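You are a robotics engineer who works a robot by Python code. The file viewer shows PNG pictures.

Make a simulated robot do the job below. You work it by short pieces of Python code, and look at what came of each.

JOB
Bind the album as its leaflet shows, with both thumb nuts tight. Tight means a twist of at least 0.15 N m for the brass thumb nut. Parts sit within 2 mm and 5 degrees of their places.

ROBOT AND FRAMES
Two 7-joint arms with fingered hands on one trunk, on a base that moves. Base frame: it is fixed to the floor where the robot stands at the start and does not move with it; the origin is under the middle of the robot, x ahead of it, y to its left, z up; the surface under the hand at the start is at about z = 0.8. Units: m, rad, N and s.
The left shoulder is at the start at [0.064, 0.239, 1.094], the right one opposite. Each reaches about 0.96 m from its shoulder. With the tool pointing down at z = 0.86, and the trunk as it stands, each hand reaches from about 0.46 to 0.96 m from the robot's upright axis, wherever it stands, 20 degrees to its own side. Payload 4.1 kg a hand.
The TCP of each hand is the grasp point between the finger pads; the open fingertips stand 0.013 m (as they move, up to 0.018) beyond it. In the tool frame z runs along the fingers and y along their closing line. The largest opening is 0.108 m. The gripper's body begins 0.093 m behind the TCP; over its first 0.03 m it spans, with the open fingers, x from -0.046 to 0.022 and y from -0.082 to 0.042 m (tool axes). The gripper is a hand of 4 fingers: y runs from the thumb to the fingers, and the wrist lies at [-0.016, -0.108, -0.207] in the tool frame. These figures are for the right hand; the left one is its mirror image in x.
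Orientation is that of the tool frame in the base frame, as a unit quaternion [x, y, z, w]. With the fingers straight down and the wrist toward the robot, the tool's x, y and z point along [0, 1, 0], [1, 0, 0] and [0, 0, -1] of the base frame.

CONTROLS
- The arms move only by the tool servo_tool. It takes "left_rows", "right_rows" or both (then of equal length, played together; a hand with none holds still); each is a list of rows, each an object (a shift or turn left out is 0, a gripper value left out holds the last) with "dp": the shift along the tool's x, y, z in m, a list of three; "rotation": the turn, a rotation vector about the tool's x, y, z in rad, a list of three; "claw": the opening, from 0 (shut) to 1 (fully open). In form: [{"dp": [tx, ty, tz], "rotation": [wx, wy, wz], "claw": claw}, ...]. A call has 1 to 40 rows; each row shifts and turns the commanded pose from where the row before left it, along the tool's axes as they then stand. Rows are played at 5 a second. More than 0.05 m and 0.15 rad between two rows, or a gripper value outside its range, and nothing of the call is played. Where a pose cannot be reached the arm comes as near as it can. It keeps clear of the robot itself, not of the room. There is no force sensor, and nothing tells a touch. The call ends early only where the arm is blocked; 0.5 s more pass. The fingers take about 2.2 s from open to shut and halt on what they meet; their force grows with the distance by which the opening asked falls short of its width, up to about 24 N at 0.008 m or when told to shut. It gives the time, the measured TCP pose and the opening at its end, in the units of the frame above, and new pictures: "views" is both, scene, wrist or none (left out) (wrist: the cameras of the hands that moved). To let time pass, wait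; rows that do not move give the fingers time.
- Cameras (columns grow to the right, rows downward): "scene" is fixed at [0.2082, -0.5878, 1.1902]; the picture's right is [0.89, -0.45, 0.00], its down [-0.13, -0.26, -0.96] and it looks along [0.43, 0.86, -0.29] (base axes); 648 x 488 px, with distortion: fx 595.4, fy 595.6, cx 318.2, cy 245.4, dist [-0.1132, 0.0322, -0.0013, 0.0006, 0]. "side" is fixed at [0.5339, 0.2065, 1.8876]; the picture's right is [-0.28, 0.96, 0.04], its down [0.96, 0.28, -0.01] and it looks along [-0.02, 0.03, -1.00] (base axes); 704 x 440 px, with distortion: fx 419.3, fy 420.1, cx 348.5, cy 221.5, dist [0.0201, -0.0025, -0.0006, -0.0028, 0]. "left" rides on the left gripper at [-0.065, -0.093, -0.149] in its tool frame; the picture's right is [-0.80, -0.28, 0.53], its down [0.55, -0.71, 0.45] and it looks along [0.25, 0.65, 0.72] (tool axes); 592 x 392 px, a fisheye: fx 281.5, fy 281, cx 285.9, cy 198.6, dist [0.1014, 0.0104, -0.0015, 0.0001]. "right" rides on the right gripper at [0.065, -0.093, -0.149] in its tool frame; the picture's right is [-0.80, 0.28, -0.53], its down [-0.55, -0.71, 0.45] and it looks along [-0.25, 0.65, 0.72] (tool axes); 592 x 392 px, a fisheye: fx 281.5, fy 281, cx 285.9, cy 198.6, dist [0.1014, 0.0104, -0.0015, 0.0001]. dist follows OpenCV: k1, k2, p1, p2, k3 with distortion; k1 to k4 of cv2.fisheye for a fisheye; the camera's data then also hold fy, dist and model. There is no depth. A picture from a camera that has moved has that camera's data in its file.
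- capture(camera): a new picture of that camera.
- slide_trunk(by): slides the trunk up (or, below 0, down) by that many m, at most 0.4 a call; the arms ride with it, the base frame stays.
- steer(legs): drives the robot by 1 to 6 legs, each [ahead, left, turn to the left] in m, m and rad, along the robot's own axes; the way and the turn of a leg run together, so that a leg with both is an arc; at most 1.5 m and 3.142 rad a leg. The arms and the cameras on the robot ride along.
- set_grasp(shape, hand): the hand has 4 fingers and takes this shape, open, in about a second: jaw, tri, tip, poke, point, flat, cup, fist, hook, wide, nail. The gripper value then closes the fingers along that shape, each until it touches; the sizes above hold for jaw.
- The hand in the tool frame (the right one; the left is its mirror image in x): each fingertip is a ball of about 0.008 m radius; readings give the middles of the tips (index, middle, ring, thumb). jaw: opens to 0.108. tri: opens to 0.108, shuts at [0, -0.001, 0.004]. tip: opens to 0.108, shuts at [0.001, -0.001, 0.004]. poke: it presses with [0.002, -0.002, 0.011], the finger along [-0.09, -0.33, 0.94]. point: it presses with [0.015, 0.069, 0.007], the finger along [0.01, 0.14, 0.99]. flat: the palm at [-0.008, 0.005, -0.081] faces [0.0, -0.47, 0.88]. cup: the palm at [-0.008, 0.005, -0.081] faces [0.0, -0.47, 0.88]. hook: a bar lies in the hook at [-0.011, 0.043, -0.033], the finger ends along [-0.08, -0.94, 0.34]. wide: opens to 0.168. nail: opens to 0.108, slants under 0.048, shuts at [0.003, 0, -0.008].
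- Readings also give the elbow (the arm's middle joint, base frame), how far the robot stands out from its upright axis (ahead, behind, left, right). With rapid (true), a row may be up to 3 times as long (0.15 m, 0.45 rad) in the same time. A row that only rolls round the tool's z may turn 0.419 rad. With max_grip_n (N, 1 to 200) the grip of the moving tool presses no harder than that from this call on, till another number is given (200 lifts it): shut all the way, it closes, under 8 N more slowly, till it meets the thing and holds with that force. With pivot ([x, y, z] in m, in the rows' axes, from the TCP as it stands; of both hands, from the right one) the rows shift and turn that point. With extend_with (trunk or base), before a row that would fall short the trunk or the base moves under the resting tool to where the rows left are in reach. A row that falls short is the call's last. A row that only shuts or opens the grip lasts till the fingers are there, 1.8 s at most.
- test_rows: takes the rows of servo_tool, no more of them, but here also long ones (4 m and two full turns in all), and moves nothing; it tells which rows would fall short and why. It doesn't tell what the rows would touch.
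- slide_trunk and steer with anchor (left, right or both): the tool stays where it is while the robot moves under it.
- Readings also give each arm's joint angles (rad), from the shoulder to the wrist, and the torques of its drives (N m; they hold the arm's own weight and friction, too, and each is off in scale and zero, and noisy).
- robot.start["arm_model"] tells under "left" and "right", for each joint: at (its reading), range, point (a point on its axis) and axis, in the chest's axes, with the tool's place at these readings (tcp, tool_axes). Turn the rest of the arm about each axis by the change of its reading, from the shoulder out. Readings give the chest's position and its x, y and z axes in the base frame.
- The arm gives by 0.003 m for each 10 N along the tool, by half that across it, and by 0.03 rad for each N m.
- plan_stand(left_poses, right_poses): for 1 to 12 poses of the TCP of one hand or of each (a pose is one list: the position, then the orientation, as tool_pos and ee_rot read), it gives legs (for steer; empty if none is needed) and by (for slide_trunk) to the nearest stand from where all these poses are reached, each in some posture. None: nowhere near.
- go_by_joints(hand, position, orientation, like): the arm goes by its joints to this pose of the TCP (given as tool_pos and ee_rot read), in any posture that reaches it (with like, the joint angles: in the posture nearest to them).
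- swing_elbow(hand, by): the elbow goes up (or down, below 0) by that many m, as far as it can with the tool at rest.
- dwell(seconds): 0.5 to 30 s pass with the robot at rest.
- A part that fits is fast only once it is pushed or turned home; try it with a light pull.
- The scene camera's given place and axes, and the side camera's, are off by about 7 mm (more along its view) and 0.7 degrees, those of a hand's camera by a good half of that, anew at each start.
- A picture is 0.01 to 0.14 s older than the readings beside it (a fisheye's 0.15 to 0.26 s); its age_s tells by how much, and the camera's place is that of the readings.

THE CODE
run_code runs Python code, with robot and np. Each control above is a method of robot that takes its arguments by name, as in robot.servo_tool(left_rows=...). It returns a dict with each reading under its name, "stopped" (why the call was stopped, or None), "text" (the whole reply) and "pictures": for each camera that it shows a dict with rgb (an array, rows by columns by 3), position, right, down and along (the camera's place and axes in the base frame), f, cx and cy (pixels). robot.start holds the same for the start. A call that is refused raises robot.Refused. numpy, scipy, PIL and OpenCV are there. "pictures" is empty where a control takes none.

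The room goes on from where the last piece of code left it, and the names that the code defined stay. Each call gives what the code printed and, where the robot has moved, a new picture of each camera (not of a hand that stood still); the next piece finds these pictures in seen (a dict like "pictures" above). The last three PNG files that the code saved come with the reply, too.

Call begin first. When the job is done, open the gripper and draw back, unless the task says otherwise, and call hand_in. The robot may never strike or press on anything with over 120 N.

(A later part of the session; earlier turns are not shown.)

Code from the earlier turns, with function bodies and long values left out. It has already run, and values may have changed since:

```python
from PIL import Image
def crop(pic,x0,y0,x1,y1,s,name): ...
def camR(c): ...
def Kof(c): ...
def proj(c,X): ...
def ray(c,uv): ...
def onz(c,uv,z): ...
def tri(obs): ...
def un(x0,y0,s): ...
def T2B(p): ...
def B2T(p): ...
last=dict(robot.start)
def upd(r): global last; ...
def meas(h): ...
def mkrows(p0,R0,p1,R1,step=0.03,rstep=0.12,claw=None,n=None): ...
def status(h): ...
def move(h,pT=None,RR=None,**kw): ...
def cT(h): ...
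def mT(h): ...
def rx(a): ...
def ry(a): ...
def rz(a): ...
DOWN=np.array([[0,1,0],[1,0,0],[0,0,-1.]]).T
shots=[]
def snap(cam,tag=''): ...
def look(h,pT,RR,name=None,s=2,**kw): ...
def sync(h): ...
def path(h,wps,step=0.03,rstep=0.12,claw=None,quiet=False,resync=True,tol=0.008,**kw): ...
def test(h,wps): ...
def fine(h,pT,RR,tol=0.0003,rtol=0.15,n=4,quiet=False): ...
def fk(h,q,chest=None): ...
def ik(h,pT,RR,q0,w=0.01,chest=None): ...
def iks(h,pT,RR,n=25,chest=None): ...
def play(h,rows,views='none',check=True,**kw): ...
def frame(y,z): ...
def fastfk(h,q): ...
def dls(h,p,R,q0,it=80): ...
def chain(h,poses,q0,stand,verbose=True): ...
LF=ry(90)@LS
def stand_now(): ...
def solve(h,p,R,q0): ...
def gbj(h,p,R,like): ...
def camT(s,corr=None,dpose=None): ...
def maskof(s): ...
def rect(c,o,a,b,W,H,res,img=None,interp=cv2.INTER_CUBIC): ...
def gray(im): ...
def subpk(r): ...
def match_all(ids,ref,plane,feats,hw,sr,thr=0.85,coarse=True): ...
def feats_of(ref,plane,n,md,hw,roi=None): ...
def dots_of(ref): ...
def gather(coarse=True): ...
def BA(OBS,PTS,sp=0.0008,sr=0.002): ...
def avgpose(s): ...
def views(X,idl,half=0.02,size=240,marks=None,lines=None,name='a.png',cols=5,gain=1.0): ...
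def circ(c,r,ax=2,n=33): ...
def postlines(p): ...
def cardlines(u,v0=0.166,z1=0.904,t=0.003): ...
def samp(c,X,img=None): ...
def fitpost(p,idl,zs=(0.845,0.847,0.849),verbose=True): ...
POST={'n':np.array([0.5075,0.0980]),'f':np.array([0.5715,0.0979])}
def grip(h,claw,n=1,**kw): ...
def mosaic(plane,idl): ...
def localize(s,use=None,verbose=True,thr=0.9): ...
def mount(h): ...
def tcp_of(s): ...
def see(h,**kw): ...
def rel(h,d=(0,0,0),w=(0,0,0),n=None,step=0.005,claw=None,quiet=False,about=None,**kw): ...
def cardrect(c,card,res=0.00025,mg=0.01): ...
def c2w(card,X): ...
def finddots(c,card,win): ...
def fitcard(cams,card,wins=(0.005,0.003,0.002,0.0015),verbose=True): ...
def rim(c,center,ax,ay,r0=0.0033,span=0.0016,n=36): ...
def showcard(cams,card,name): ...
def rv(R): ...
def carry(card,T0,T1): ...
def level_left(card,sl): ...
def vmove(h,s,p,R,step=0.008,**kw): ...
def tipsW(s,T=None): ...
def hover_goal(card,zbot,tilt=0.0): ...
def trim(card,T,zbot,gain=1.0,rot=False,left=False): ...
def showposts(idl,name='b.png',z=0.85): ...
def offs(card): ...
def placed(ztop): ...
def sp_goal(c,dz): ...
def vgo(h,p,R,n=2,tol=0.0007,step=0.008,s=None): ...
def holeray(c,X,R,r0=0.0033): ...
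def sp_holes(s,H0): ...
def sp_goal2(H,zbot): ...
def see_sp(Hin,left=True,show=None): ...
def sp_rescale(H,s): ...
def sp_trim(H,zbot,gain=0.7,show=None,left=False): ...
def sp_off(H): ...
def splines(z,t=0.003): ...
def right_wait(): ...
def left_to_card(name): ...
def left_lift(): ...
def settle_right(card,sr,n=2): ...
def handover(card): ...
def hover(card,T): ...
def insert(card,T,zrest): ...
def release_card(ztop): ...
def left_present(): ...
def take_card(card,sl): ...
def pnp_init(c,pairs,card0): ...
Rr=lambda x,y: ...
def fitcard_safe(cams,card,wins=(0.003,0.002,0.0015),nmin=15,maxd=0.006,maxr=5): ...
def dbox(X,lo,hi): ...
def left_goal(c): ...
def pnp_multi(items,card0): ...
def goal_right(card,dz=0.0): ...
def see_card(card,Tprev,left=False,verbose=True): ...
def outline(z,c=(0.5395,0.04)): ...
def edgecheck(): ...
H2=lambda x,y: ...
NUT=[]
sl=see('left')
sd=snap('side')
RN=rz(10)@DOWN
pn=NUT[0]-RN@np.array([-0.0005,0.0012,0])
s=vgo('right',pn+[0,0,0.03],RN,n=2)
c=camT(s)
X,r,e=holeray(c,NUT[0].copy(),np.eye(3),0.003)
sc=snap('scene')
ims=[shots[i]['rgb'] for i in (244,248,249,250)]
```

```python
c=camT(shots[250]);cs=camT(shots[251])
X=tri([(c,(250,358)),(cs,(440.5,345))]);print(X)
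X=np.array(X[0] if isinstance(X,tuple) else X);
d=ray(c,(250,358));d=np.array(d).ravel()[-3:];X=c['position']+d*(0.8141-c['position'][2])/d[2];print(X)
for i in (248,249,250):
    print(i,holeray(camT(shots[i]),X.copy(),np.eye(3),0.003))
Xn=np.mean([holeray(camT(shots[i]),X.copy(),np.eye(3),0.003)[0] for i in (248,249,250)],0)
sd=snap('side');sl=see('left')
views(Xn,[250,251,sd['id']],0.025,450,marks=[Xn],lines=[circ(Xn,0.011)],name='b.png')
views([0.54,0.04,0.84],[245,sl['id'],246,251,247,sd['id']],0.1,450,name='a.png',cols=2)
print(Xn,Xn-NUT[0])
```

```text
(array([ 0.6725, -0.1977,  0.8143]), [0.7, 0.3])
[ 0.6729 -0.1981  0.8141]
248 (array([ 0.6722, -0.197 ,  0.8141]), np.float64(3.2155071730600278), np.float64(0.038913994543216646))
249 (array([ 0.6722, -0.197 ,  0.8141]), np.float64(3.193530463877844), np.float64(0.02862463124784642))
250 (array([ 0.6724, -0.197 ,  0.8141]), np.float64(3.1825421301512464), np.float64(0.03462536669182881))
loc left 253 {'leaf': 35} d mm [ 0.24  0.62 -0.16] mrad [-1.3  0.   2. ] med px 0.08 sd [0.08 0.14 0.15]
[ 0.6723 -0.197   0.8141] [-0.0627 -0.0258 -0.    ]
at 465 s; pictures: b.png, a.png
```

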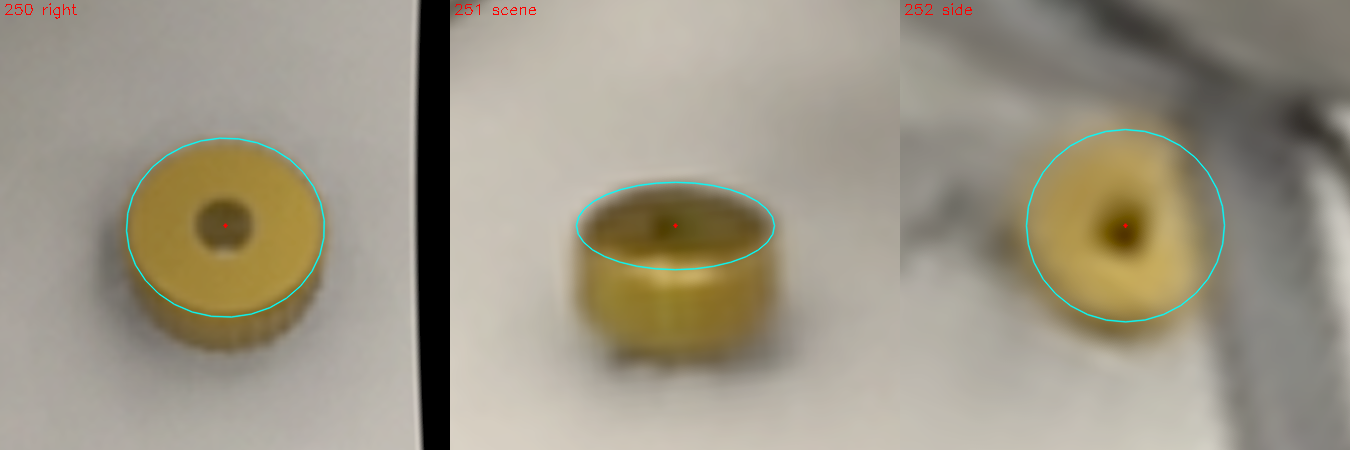

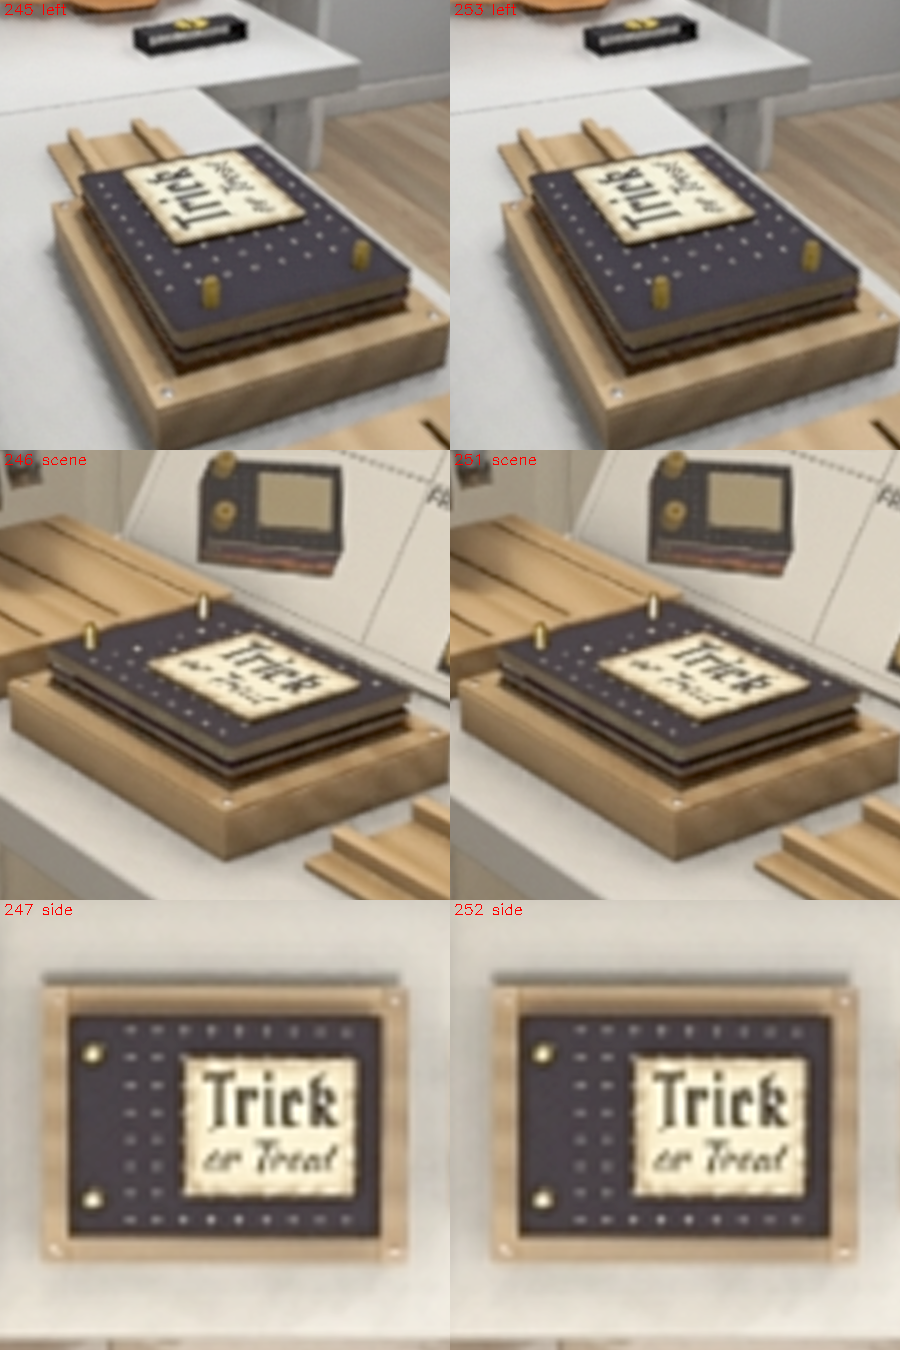

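```python
NUT0_old=NUT[0].copy();NUT[0]=Xn.copy()
pn=NUT[0]-RN@np.array([-0.0005,0.0012,0]); pn[2]=0.8145
move('right',pn+[0,0,0.03],RN,step=0.01)
upd(robot.dwell(seconds=0.5))
s=see('right')
c=camT(s); X,r,e=holeray(c,NUT[0].copy(),np.eye(3),0.003); print(X,r,e, tcp_of(s)[0]-pn)
sc=snap('scene')
views(NUT[0],[s['id'],sc['id']],0.05,500,marks=np.vstack([NUT[0],tipsW(s)]),lines=[circ(NUT[0],0.011)])
```

```text
right t=466.9 T [ 0.671  -0.1986  0.844 ] err mm [ 0.  -1.9 -0.5] deg [-0.07  0.25 -0.1 ] open 0.0364 q [ 1.75  0.91 -2.13  1.64 -2.09  0.5  -1.78]
loc right 254 {'leaf': 11} d mm [ 0.38  0.47 -0.55] mrad [ 0.2 -0.3 -0.1] med px 0.08 sd [0.17 0.08 0.14]
[ 0.6723 -0.197   0.8141] 3.04357350358551 0.07218468312680959 [-0.0003  0.0001  0.029 ]
at 467 s; pictures: scene, right, side, a.png
```

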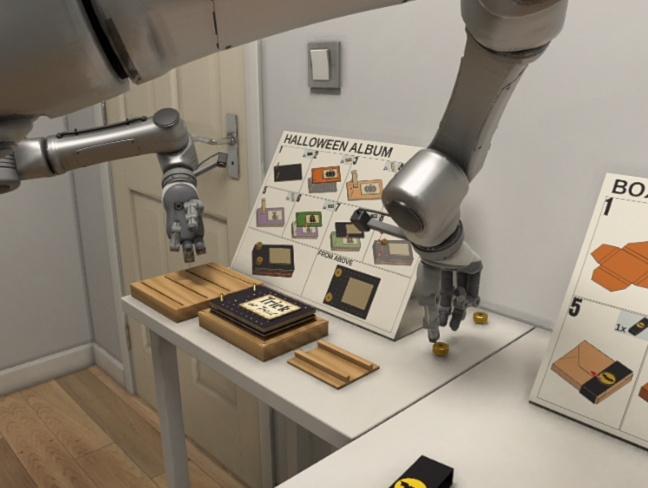

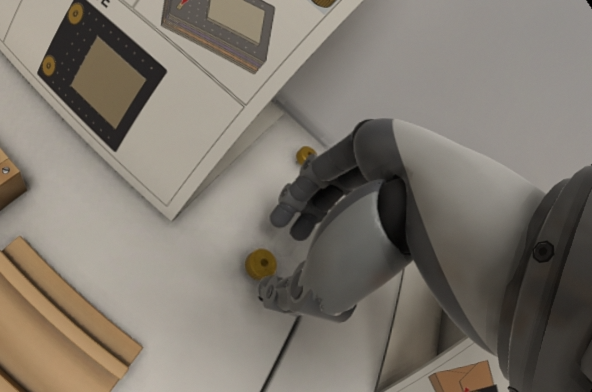

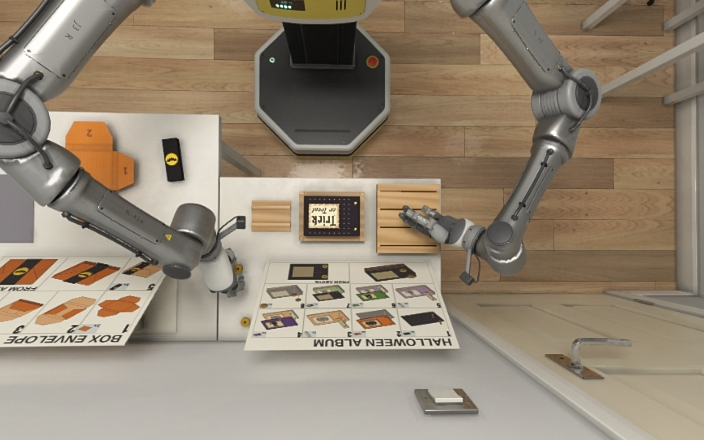

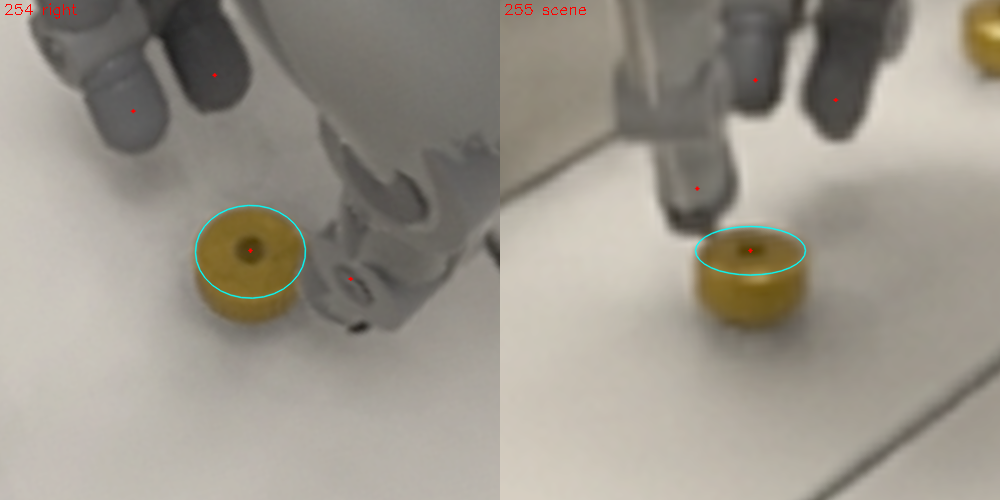

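```python
vmove('right',s,pn+[0,0,0.001],RN,step=0.005)
upd(robot.dwell(seconds=0.5))
s=see('right');s1=s
c=camT(s); X,r,e=holeray(c,NUT[0].copy(),np.eye(3),0.003); print(X,r,e, tcp_of(s)[0]-pn, rv(tcp_of(s)[1]@RN.T));print(tipsW(s))
sc=snap('scene')
views(NUT[0],[s['id'],sc['id']],0.04,500,marks=np.vstack([NUT[0],tipsW(s)]),lines=[circ(NUT[0],0.011)])
```

```text
right t=469.2 T [ 0.6709 -0.1963  0.8156] err mm [-0.5  0.5 -0.9] deg [-0.32 -0.04 -0.08] open 0.0364 q [ 1.67  0.89 -2.09  1.62 -2.2   0.52 -1.72]
loc right 256 {'leaf': 8} d mm [0.44 0.12 0.3 ] mrad [ 0.3 -0.   0.2] med px 0.06 sd [0.18 0.08 0.13]
[ 0.6723 -0.197   0.8141] 3.0611672871272746 0.13629730698580955 [-0.0008 -0.      0.0004] [-0.054  -0.3616 -0.0326]
[[ 0.6943 -0.1833  0.8114]
 [ 0.6969 -0.201   0.8105]
 [ 0.6665 -0.2255  0.8748]
 [ 0.6446 -0.2032  0.8113]]
at 470 s; pictures: scene, right, left, side, a.png
```

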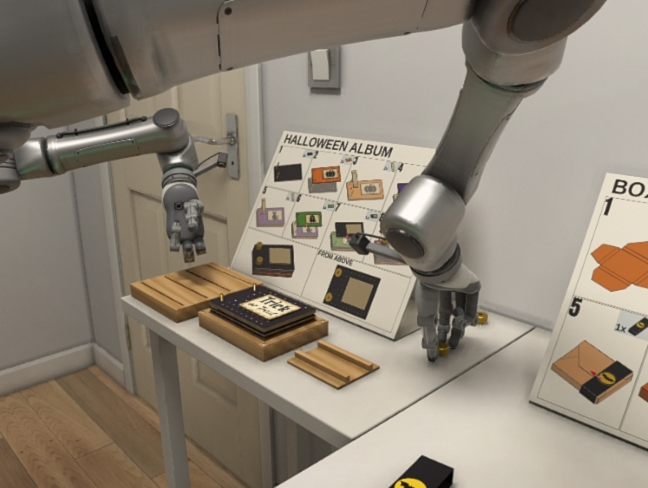

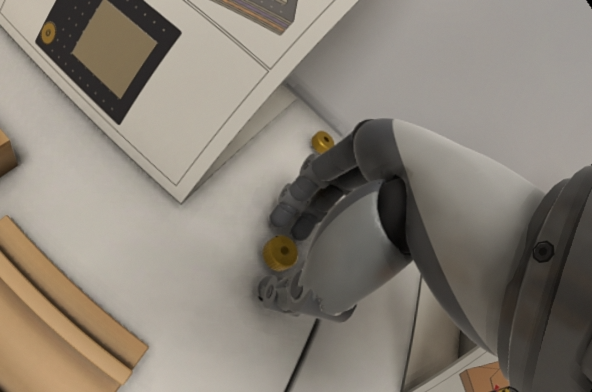

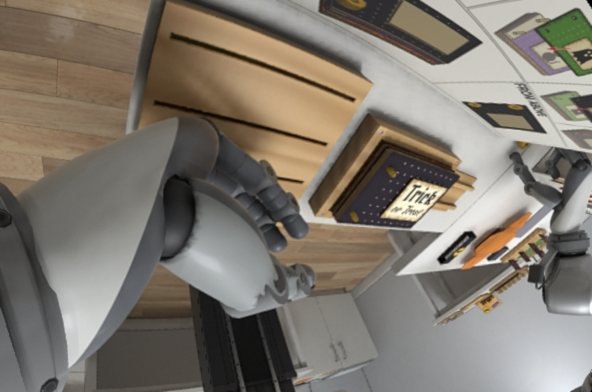

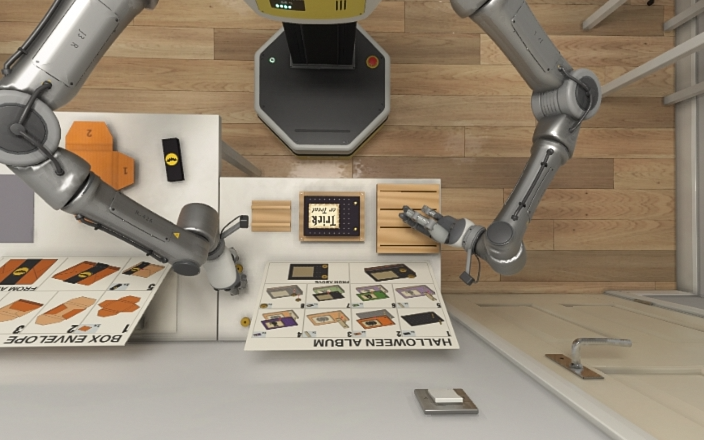

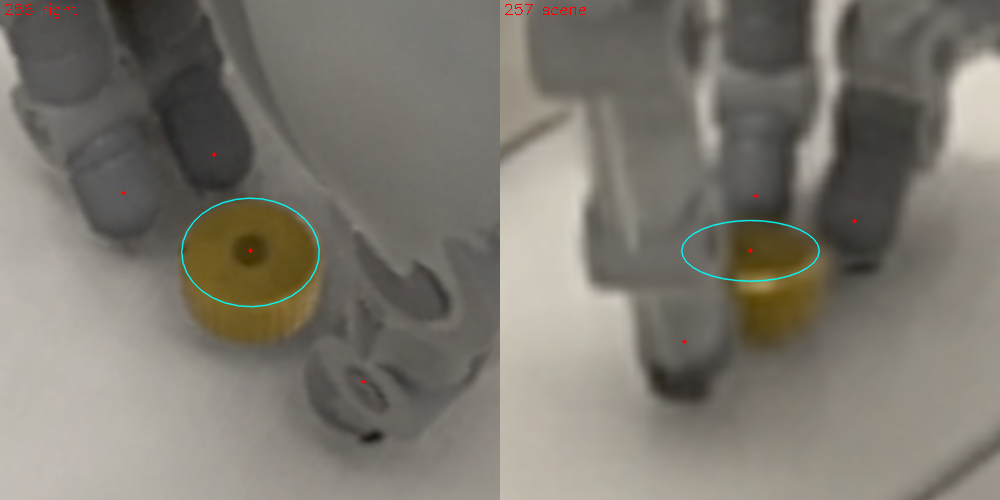

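```python
rel('right',[0.0005,0,-0.001],n=1,quiet=True);upd(robot.dwell(seconds=0.5))
grip('right',0,3,max_grip_n=5)
s2=see('right')
grip('right',0,2,max_grip_n=10);upd(robot.dwell(seconds=0.5))
s=see('right')
for q in (s2,s):
    c=camT(q); X,r,e=holeray(c,NUT[0].copy(),np.eye(3),0.003); p,R=tcp_of(q);print(X,r,e,'tcp',p,'in hand',np.round(R.T@(X-p)*1000,2));print(tipsW(q))
sc=snap('scene')
views(NUT[0],[s2['id'],s['id'],sc['id']],0.03,450,marks=np.vstack([X,tipsW(s)]),lines=[circ(X,0.011)])
```

```text
right open 0.0129 tips [[8.5, 13.2, 5.3], [-8.5, 14.0, 5.4], [-27.0, -8.2, -64.8], [-1.2, -18.8, 2.7]]
loc right 258 {'leaf': 8} d mm [ 0.35  0.74 -0.29] mrad [ 1.6  0.  -0.9] med px 0.11 sd [0.21 0.09 0.17]
right open 0.0136 tips [[9.1, 13.3, 3.9], [-9.8, 12.5, 3.7], [-26.6, -4.0, -69.1], [-1.2, -18.8, 2.7]]
loc right 259 {'leaf': 8} d mm [ 0.38  0.44 -0.01] mrad [ 0.2 -0.   0.1] med px 0.07 sd [0.17 0.08 0.13]
[ 0.6712 -0.197   0.8141] 3.090574579486621 0.12316302091591558 tcp [ 0.6717 -0.1963  0.8143] in hand [-0.57 -0.58  0.18]
[[ 0.6832 -0.1856  0.809 ]
 [ 0.687  -0.2022  0.809 ]
 [ 0.668  -0.2242  0.8791]
 [ 0.6534 -0.2008  0.8115]]
[ 0.6722 -0.1968  0.8141] 2.91740281750272 0.12452516098287902 tcp [ 0.6715 -0.1959  0.8151] in hand [-1.08  0.57  0.98]
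[[ 0.683  -0.1846  0.8112]
 [ 0.6855 -0.2034  0.8115]
 [ 0.6718 -0.2227  0.8842]
 [ 0.6532 -0.2003  0.8123]]
at 475 s; pictures: scene, right, side, a.png
```

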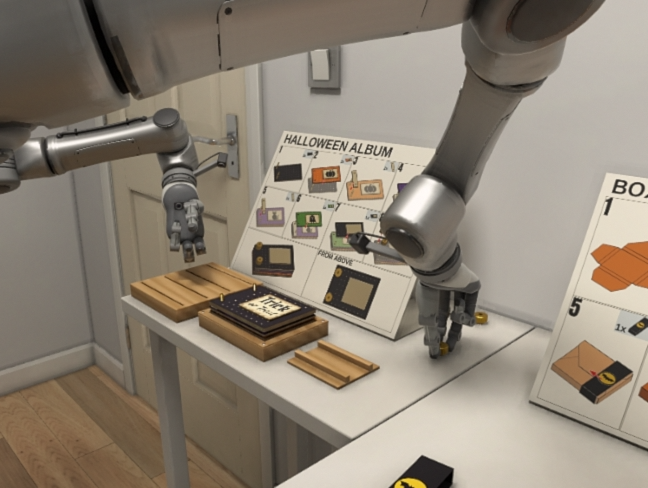

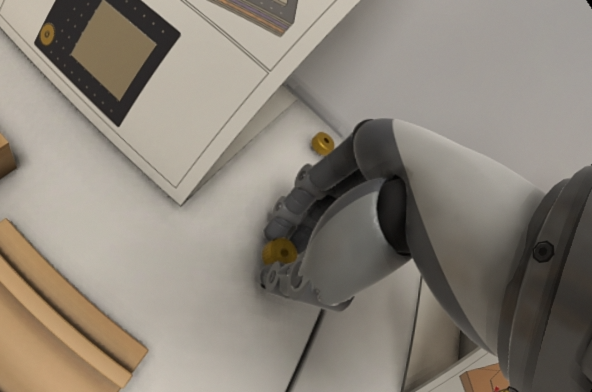

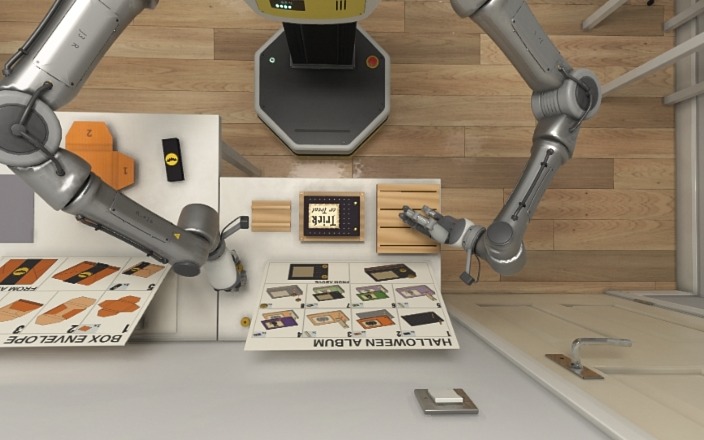

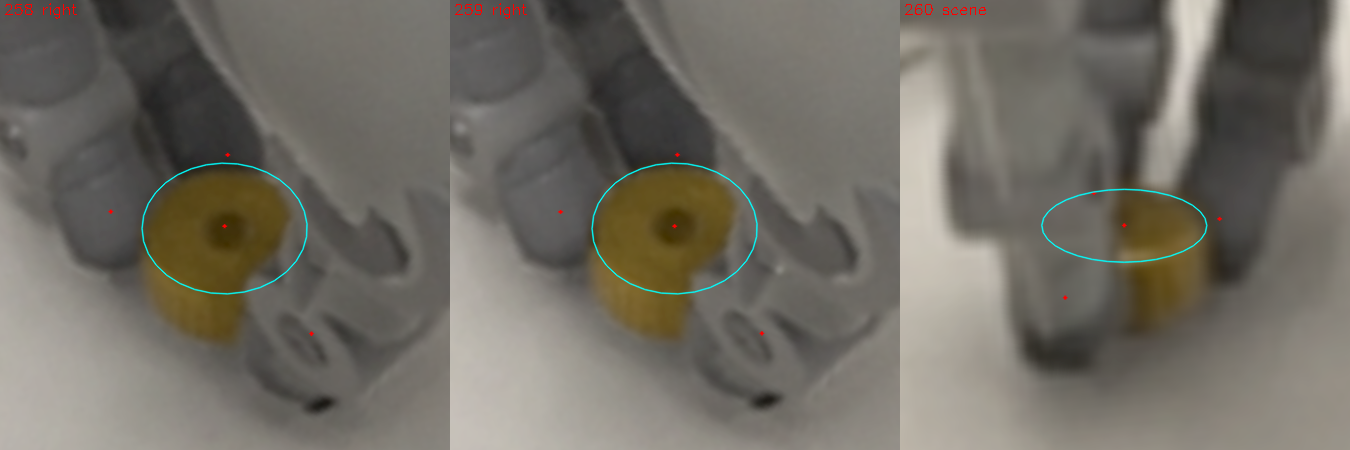

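```python
rel('right',[0,0,0.006],step=0.003);upd(robot.dwell(seconds=0.5))
s=see('right');sc=snap('scene');sl=see('left')
c=camT(s);p,R=tcp_of(s);X=p+R@np.array([-1.08,0.57,0.98])*1e-3
def nutlines(X,a):
    a=np.array(a,float);a/=np.linalg.norm(a);e1=np.cross(a,[0,1,0.]);e1/=np.linalg.norm(e1);e2=np.cross(a,e1)
    t=np.linspace(0,2*np.pi,49)[:,None];C=np.cos(t)*e1+np.sin(t)*e2
    return [X+0.011*C,X+0.0031*C,X-0.010*a+0.011*C,X-0.014*a+0.008*C]
ims=[]
for i,XX in ((256,NUT[0]),(s['id'],X)):
    views(XX,[i],0.018,600,name='t.png',gain=1.5);ims.append(np.array(Image.open('t.png')))
views(X,[sc['id']],0.018,600,name='t.png',gain=1.2);ims.append(np.array(Image.open('t.png')))
Image.fromarray(np.hstack(ims)).save('t.png')
print(last['right_fingertips'],last['right_opening'])
```

```text
right t=475.6 T [ 0.6705 -0.1964  0.8191] err mm [-1.3  0.4 -2.4] deg [-0.15 -0.05 -0.18] open 0.0136 q [ 1.69  0.9  -2.09  1.62 -2.18  0.52 -1.73]
loc right 261 {'leaf': 8} d mm [ 1.07  0.16 -0.09] mrad [ 0.5 -0.  -0.7] med px 0.08 sd [0.21 0.09 0.15]
loc left 263 {'leaf': 35} d mm [ 0.12  0.94 -0.22] mrad [-0.7 -0.2  2.3] med px 0.07 sd [0.07 0.14 0.15]
[[0.0091, 0.0133, 0.0039], [-0.0098, 0.0125, 0.0037], [-0.0266, -0.004, -0.0691], [-0.0012, -0.0188, 0.0027]] 0.0136
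at 476 s; pictures: scene, right, side, t.png
```

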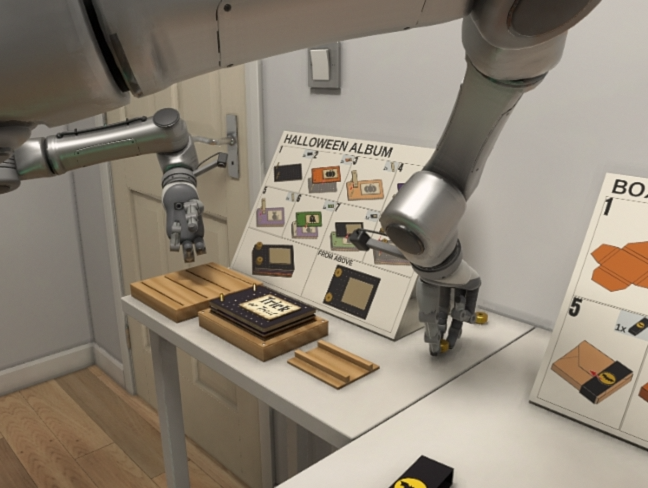

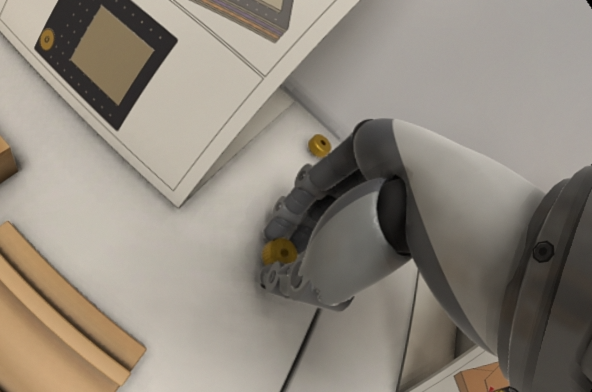

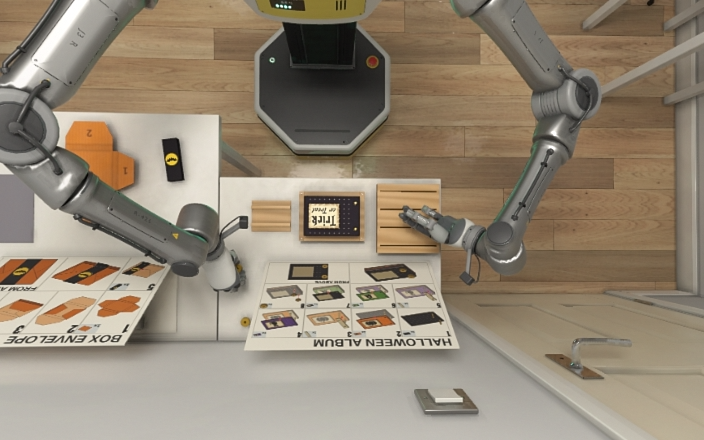

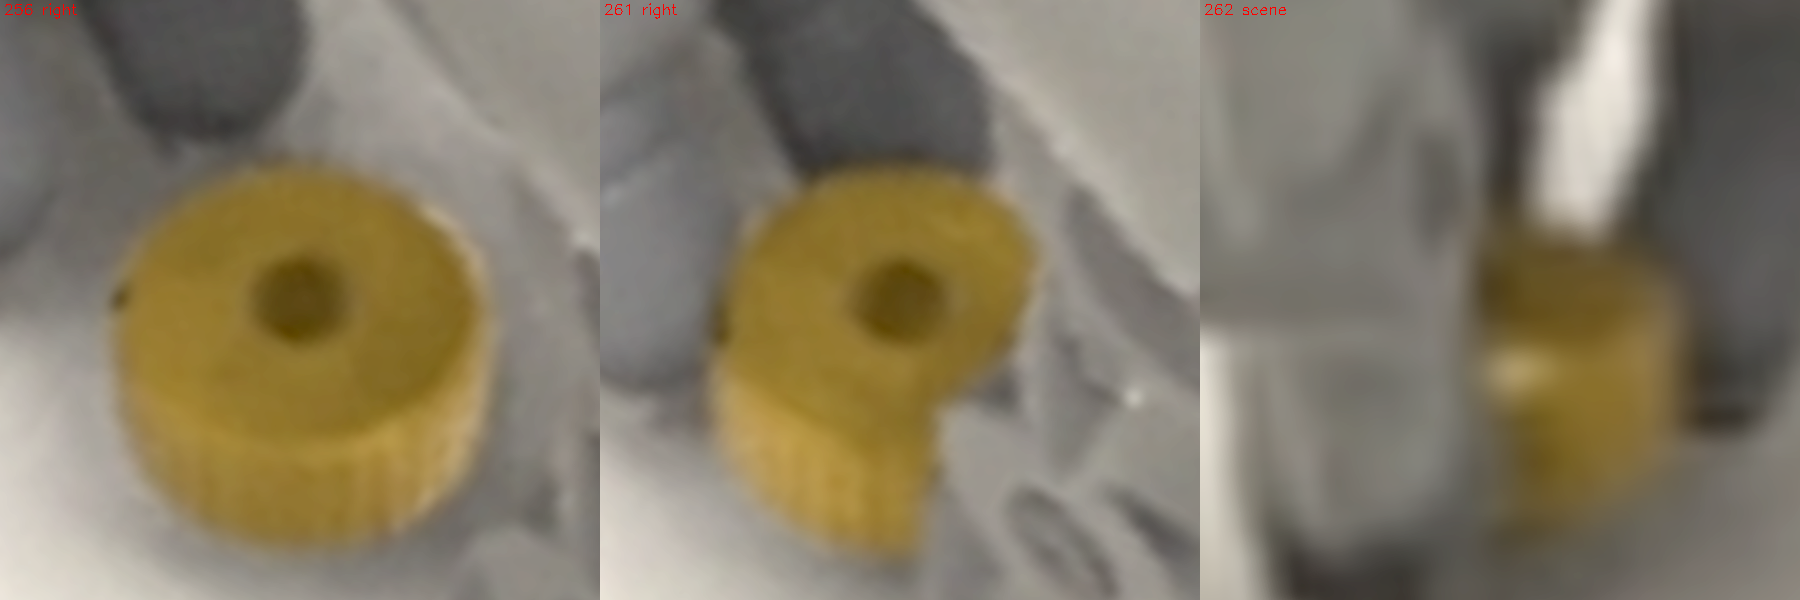

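```python
NH=np.array([-1.0,0.5,0.7])*1e-3
PF=np.array([*POST['f'],0.854]);PN=np.array([*POST['n'],0.854])
R0=rz(25)@DOWN
pa=PF+[0,0,0.014+0.015]-R0@NH
print(test('right',[([0.672,-0.197,0.87],RN),([0.60,-0.12,0.90],RN),([pa[0],pa[1],0.90],R0),(pa,R0)]))
path('right',[([0.672,-0.197,0.87],RN),([0.60,-0.12,0.90],RN),([pa[0],pa[1],0.90],R0)],step=0.015)
move('right',pa,R0,step=0.006);upd(robot.dwell(seconds=0.5))
s=see('right');sl=see('left');sc=snap('scene')
p,R=tcp_of(s);X=p+R@NH
views(X-[0,0,0.015],[s['id'],sl['id'],sc['id']],0.035,550,gain=1.3,marks=[X,PF])
```

```text
every row is in reach
right fingertips at the last pose, as now bent (base frame): [[0.526, 0.272, 0.882], [0.539, 0.258, 0.882], [0.537, 0.234, 0.956], [0.509, 0.245, 0.883]]
right t=482.1 T [0.5748 0.0985 0.9015] err mm [ 4.2 -0.1  1.5] deg [ 0.25 -0.06 -0.17] open 0.0139 q [ 1.9   0.45 -1.87  1.68 -2.02  0.78 -1.62]
right t=483.6 T [0.5684 0.0987 0.8838] err mm [-2.2  0.1  0.1] deg [-0.19  0.31 -0.27] open 0.0125 q [ 1.89  0.42 -1.89  1.68 -2.05  0.78 -1.59]
loc right 264 {'leaf': 65} d mm [ 0.85  0.18 -0.19] mrad [ 1.1 -1.8  0.9] med px 0.04 sd [0.08 0.11 0.12]
loc left 265 {'leaf': 35} d mm [ 0.07  1.04 -0.21] mrad [-1.1 -0.3  0.6] med px 0.08 sd [0.07 0.14 0.15]
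at 484 s; pictures: scene, right, left, side, a.png
```

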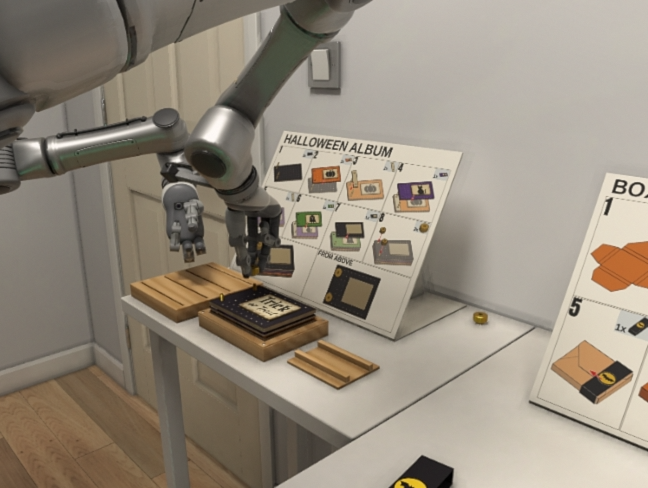

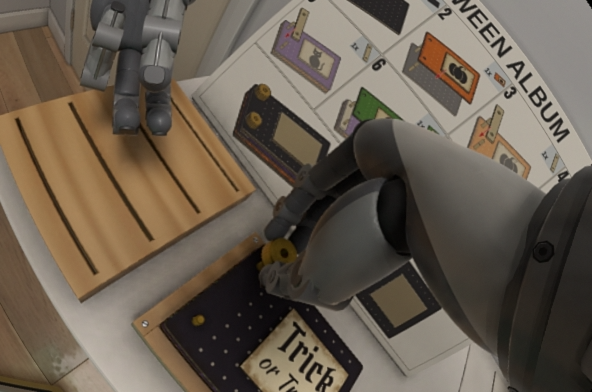

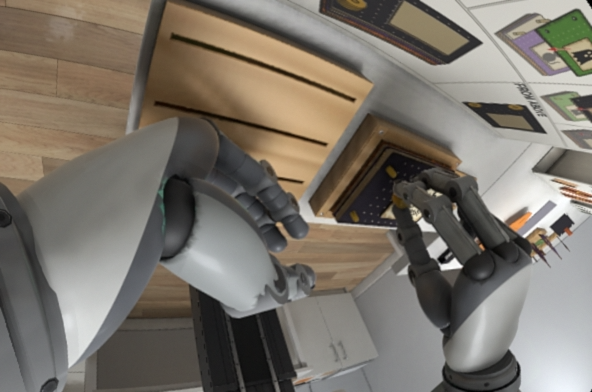

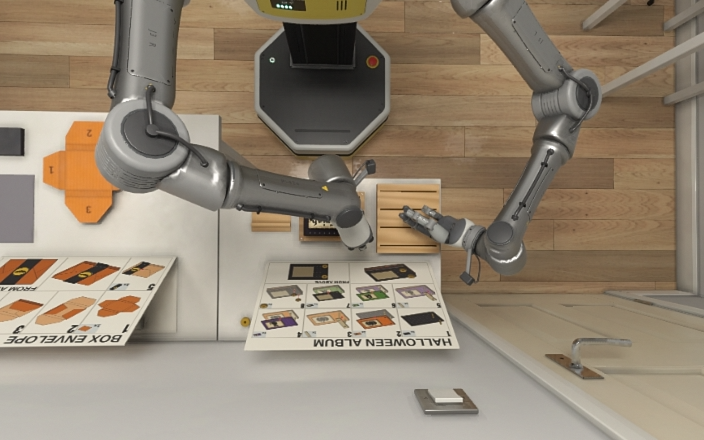

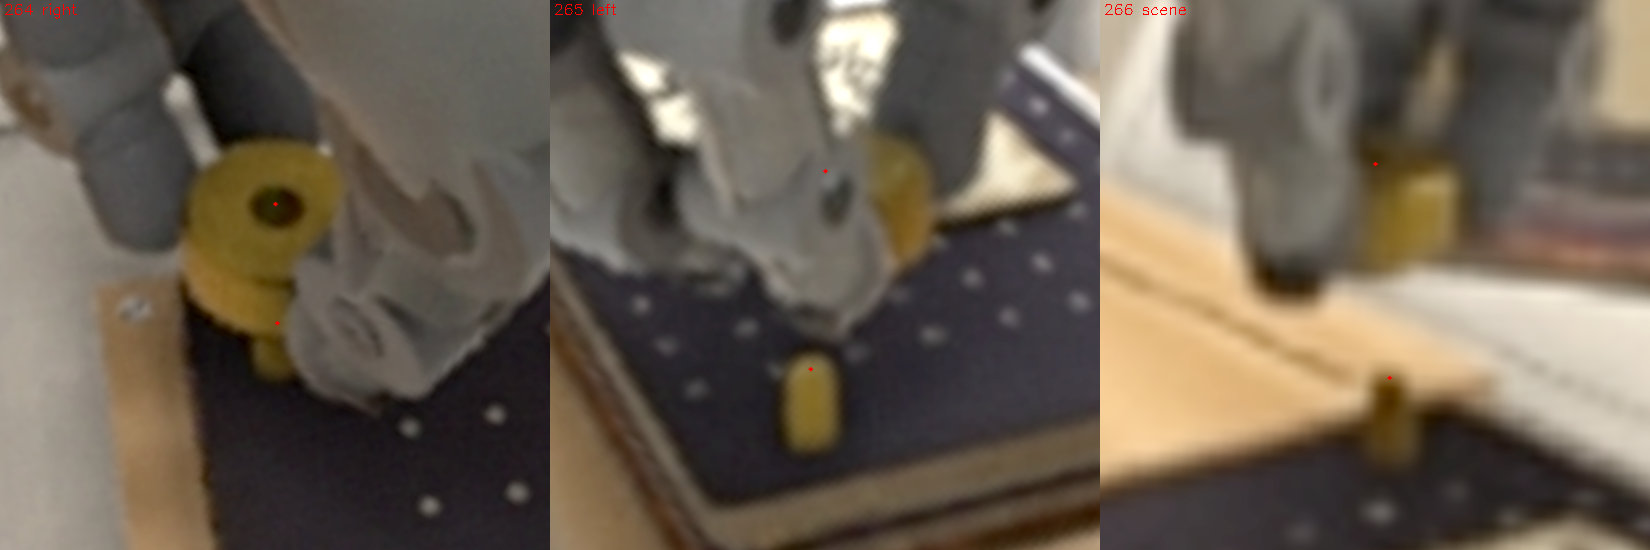

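```python
OBS4=([0.54,0.24,0.905],rz(-15)@LF)
move('left',*OBS4,step=0.008)
R1=rz(-30)@DOWN
move('right',PF+[0,0,0.014+0.012]-R1@NH,R1,rstep=0.1);upd(robot.dwell(seconds=0.5))
s=see('right');sl=see('left');sc=snap('scene')
p,R=tcp_of(s);X=p+R@NH
views(X-[0,0,0.012],[s['id'],sl['id'],sc['id']],0.028,560,gain=1.3,marks=[X,PF])
```

```text
left t=485.4 T [0.539  0.2403 0.9067] err mm [-1.   0.3  1.7] deg [-0.27  0.2  -0.17] open 0.0192 q [ 0.68  1.   -0.56  1.57  2.11 -1.68  1.66]
right t=488.1 T [0.5712 0.0989 0.8809] err mm [-0.3 -0.1  0.2] deg [ 0.15 -0.06  0.26] open 0.0128 q [ 1.88  0.2  -1.83  1.44 -1.79  1.36 -0.95]
loc right 267 {'leaf': 75} d mm [-0.12  0.05 -0.52] mrad [-0.5  0.6 -0.7] med px 0.05 sd [0.06 0.06 0.11]
loc left 268 {'leaf': 28} d mm [-0.34  0.21 -1.51] mrad [-2.3  0.5  0.7] med px 0.14 sd [0.08 0.16 0.18]
at 489 s; pictures: scene, right, left, side, a.png
```

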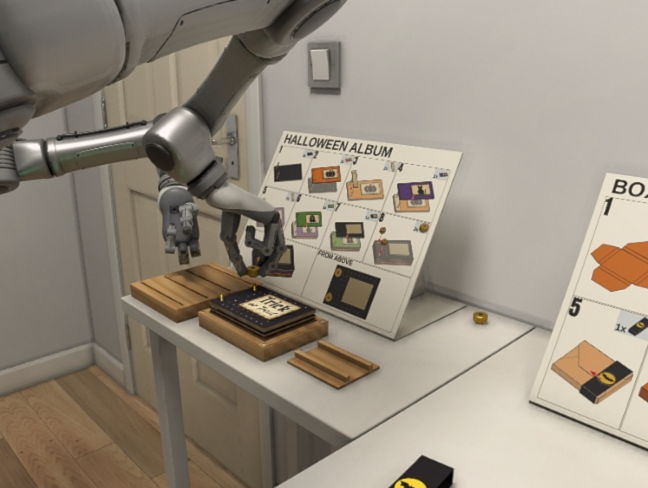

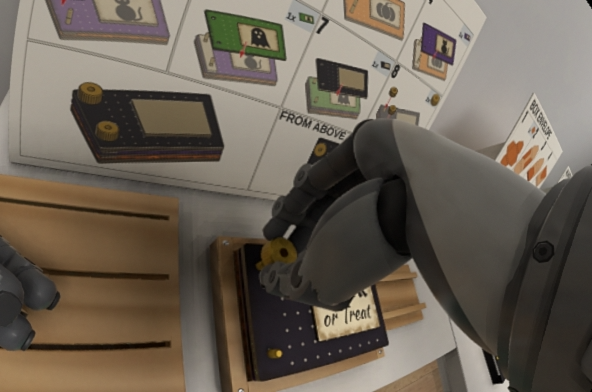

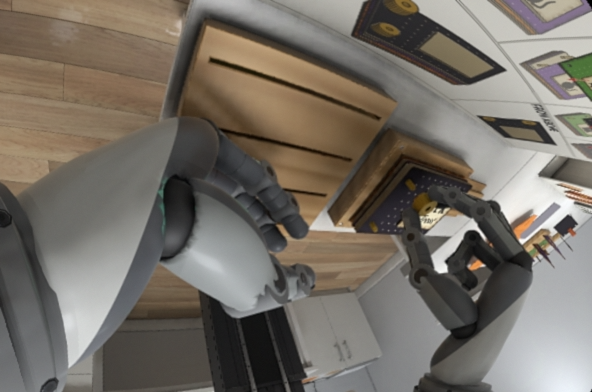

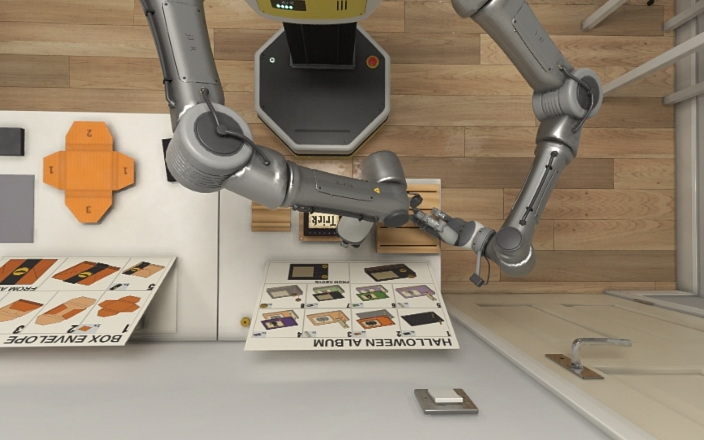

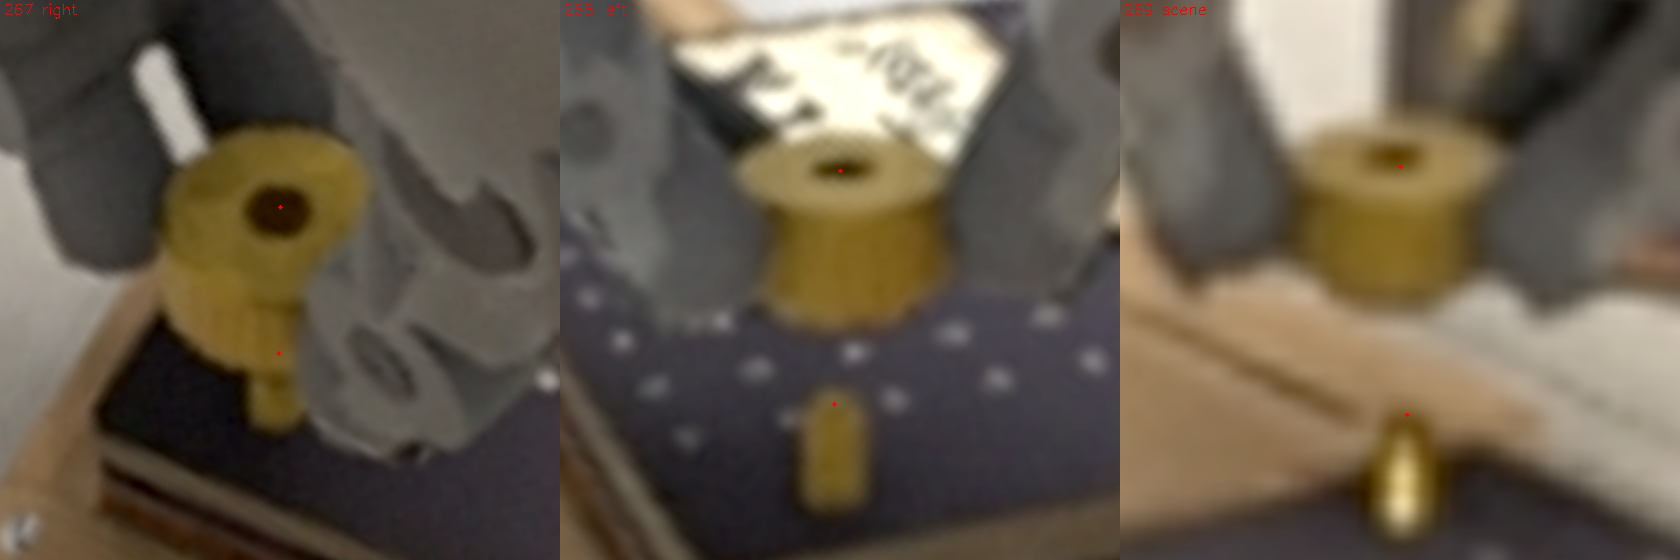

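```python
def holeuv(c,X,win=0.0045):
    """centroid of the dark hole near X (horizontal plane)"""
    n=46;res=2*win/(n-1)
    for it in range(3):
        g=np.linspace(-win,win,n);U,V=np.meshgrid(g,g,indexing='ij');P=X+np.stack([U,V,0*U],-1).reshape(-1,3)
        I=samp(c,P)[:,:2].mean(1);r=np.hypot(U,V).ravel()
        bg=np.median(I[(r>0.0041)&(r<0.0056)]);w=np.clip(bg-I-0.25*(bg-I[r<0.002].mean()),0,None)*(r<win)
        w=np.minimum(w,0.6*w.max());X=(P*w[:,None]).sum(0)/w.sum()
    return proj(c,X)[0],X,1-I[r<0.002].mean()/bg
def nutpos(ss,X):
    obs=[(camT(q),holeuv(camT(q),X)[0]) for q in ss]
    Y,e=tri(obs);return Y,e
Y,e=nutpos([s,sl],X);print(Y,e,'in hand',np.round(R.T@(Y-p)*1000,2), 'pred',X)
print([holeuv(camT(q),X)[1:] for q in (s,sl,sc)])
views(Y-[0,0,0.005],[s['id'],sl['id'],sc['id']],0.018,560,gain=1.3,marks=[Y],lines=nutlines(Y,[0,0,1]))
views(PF,[245,sl['id'],251,sc['id']],0.012,420,gain=1.3,marks=[PF],lines=[circ(PF,0.003),circ(PF-[0,0,0.0103],0.003)],name='b.png')
```

```text
[0.571  0.0991 0.8807] [0.2, 0.1] in hand [-0.43  0.08  0.32] pred [0.5711 0.0984 0.8803]
[(array([0.571 , 0.099 , 0.8803]), np.float64(0.8026777963055663)), (array([0.5707, 0.0981, 0.8803]), np.float64(0.6313140793267606)), (array([0.5723, 0.1012, 0.8803]), np.float64(0.42645018919430544))]
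at 489 s; pictures: a.png, b.png
```

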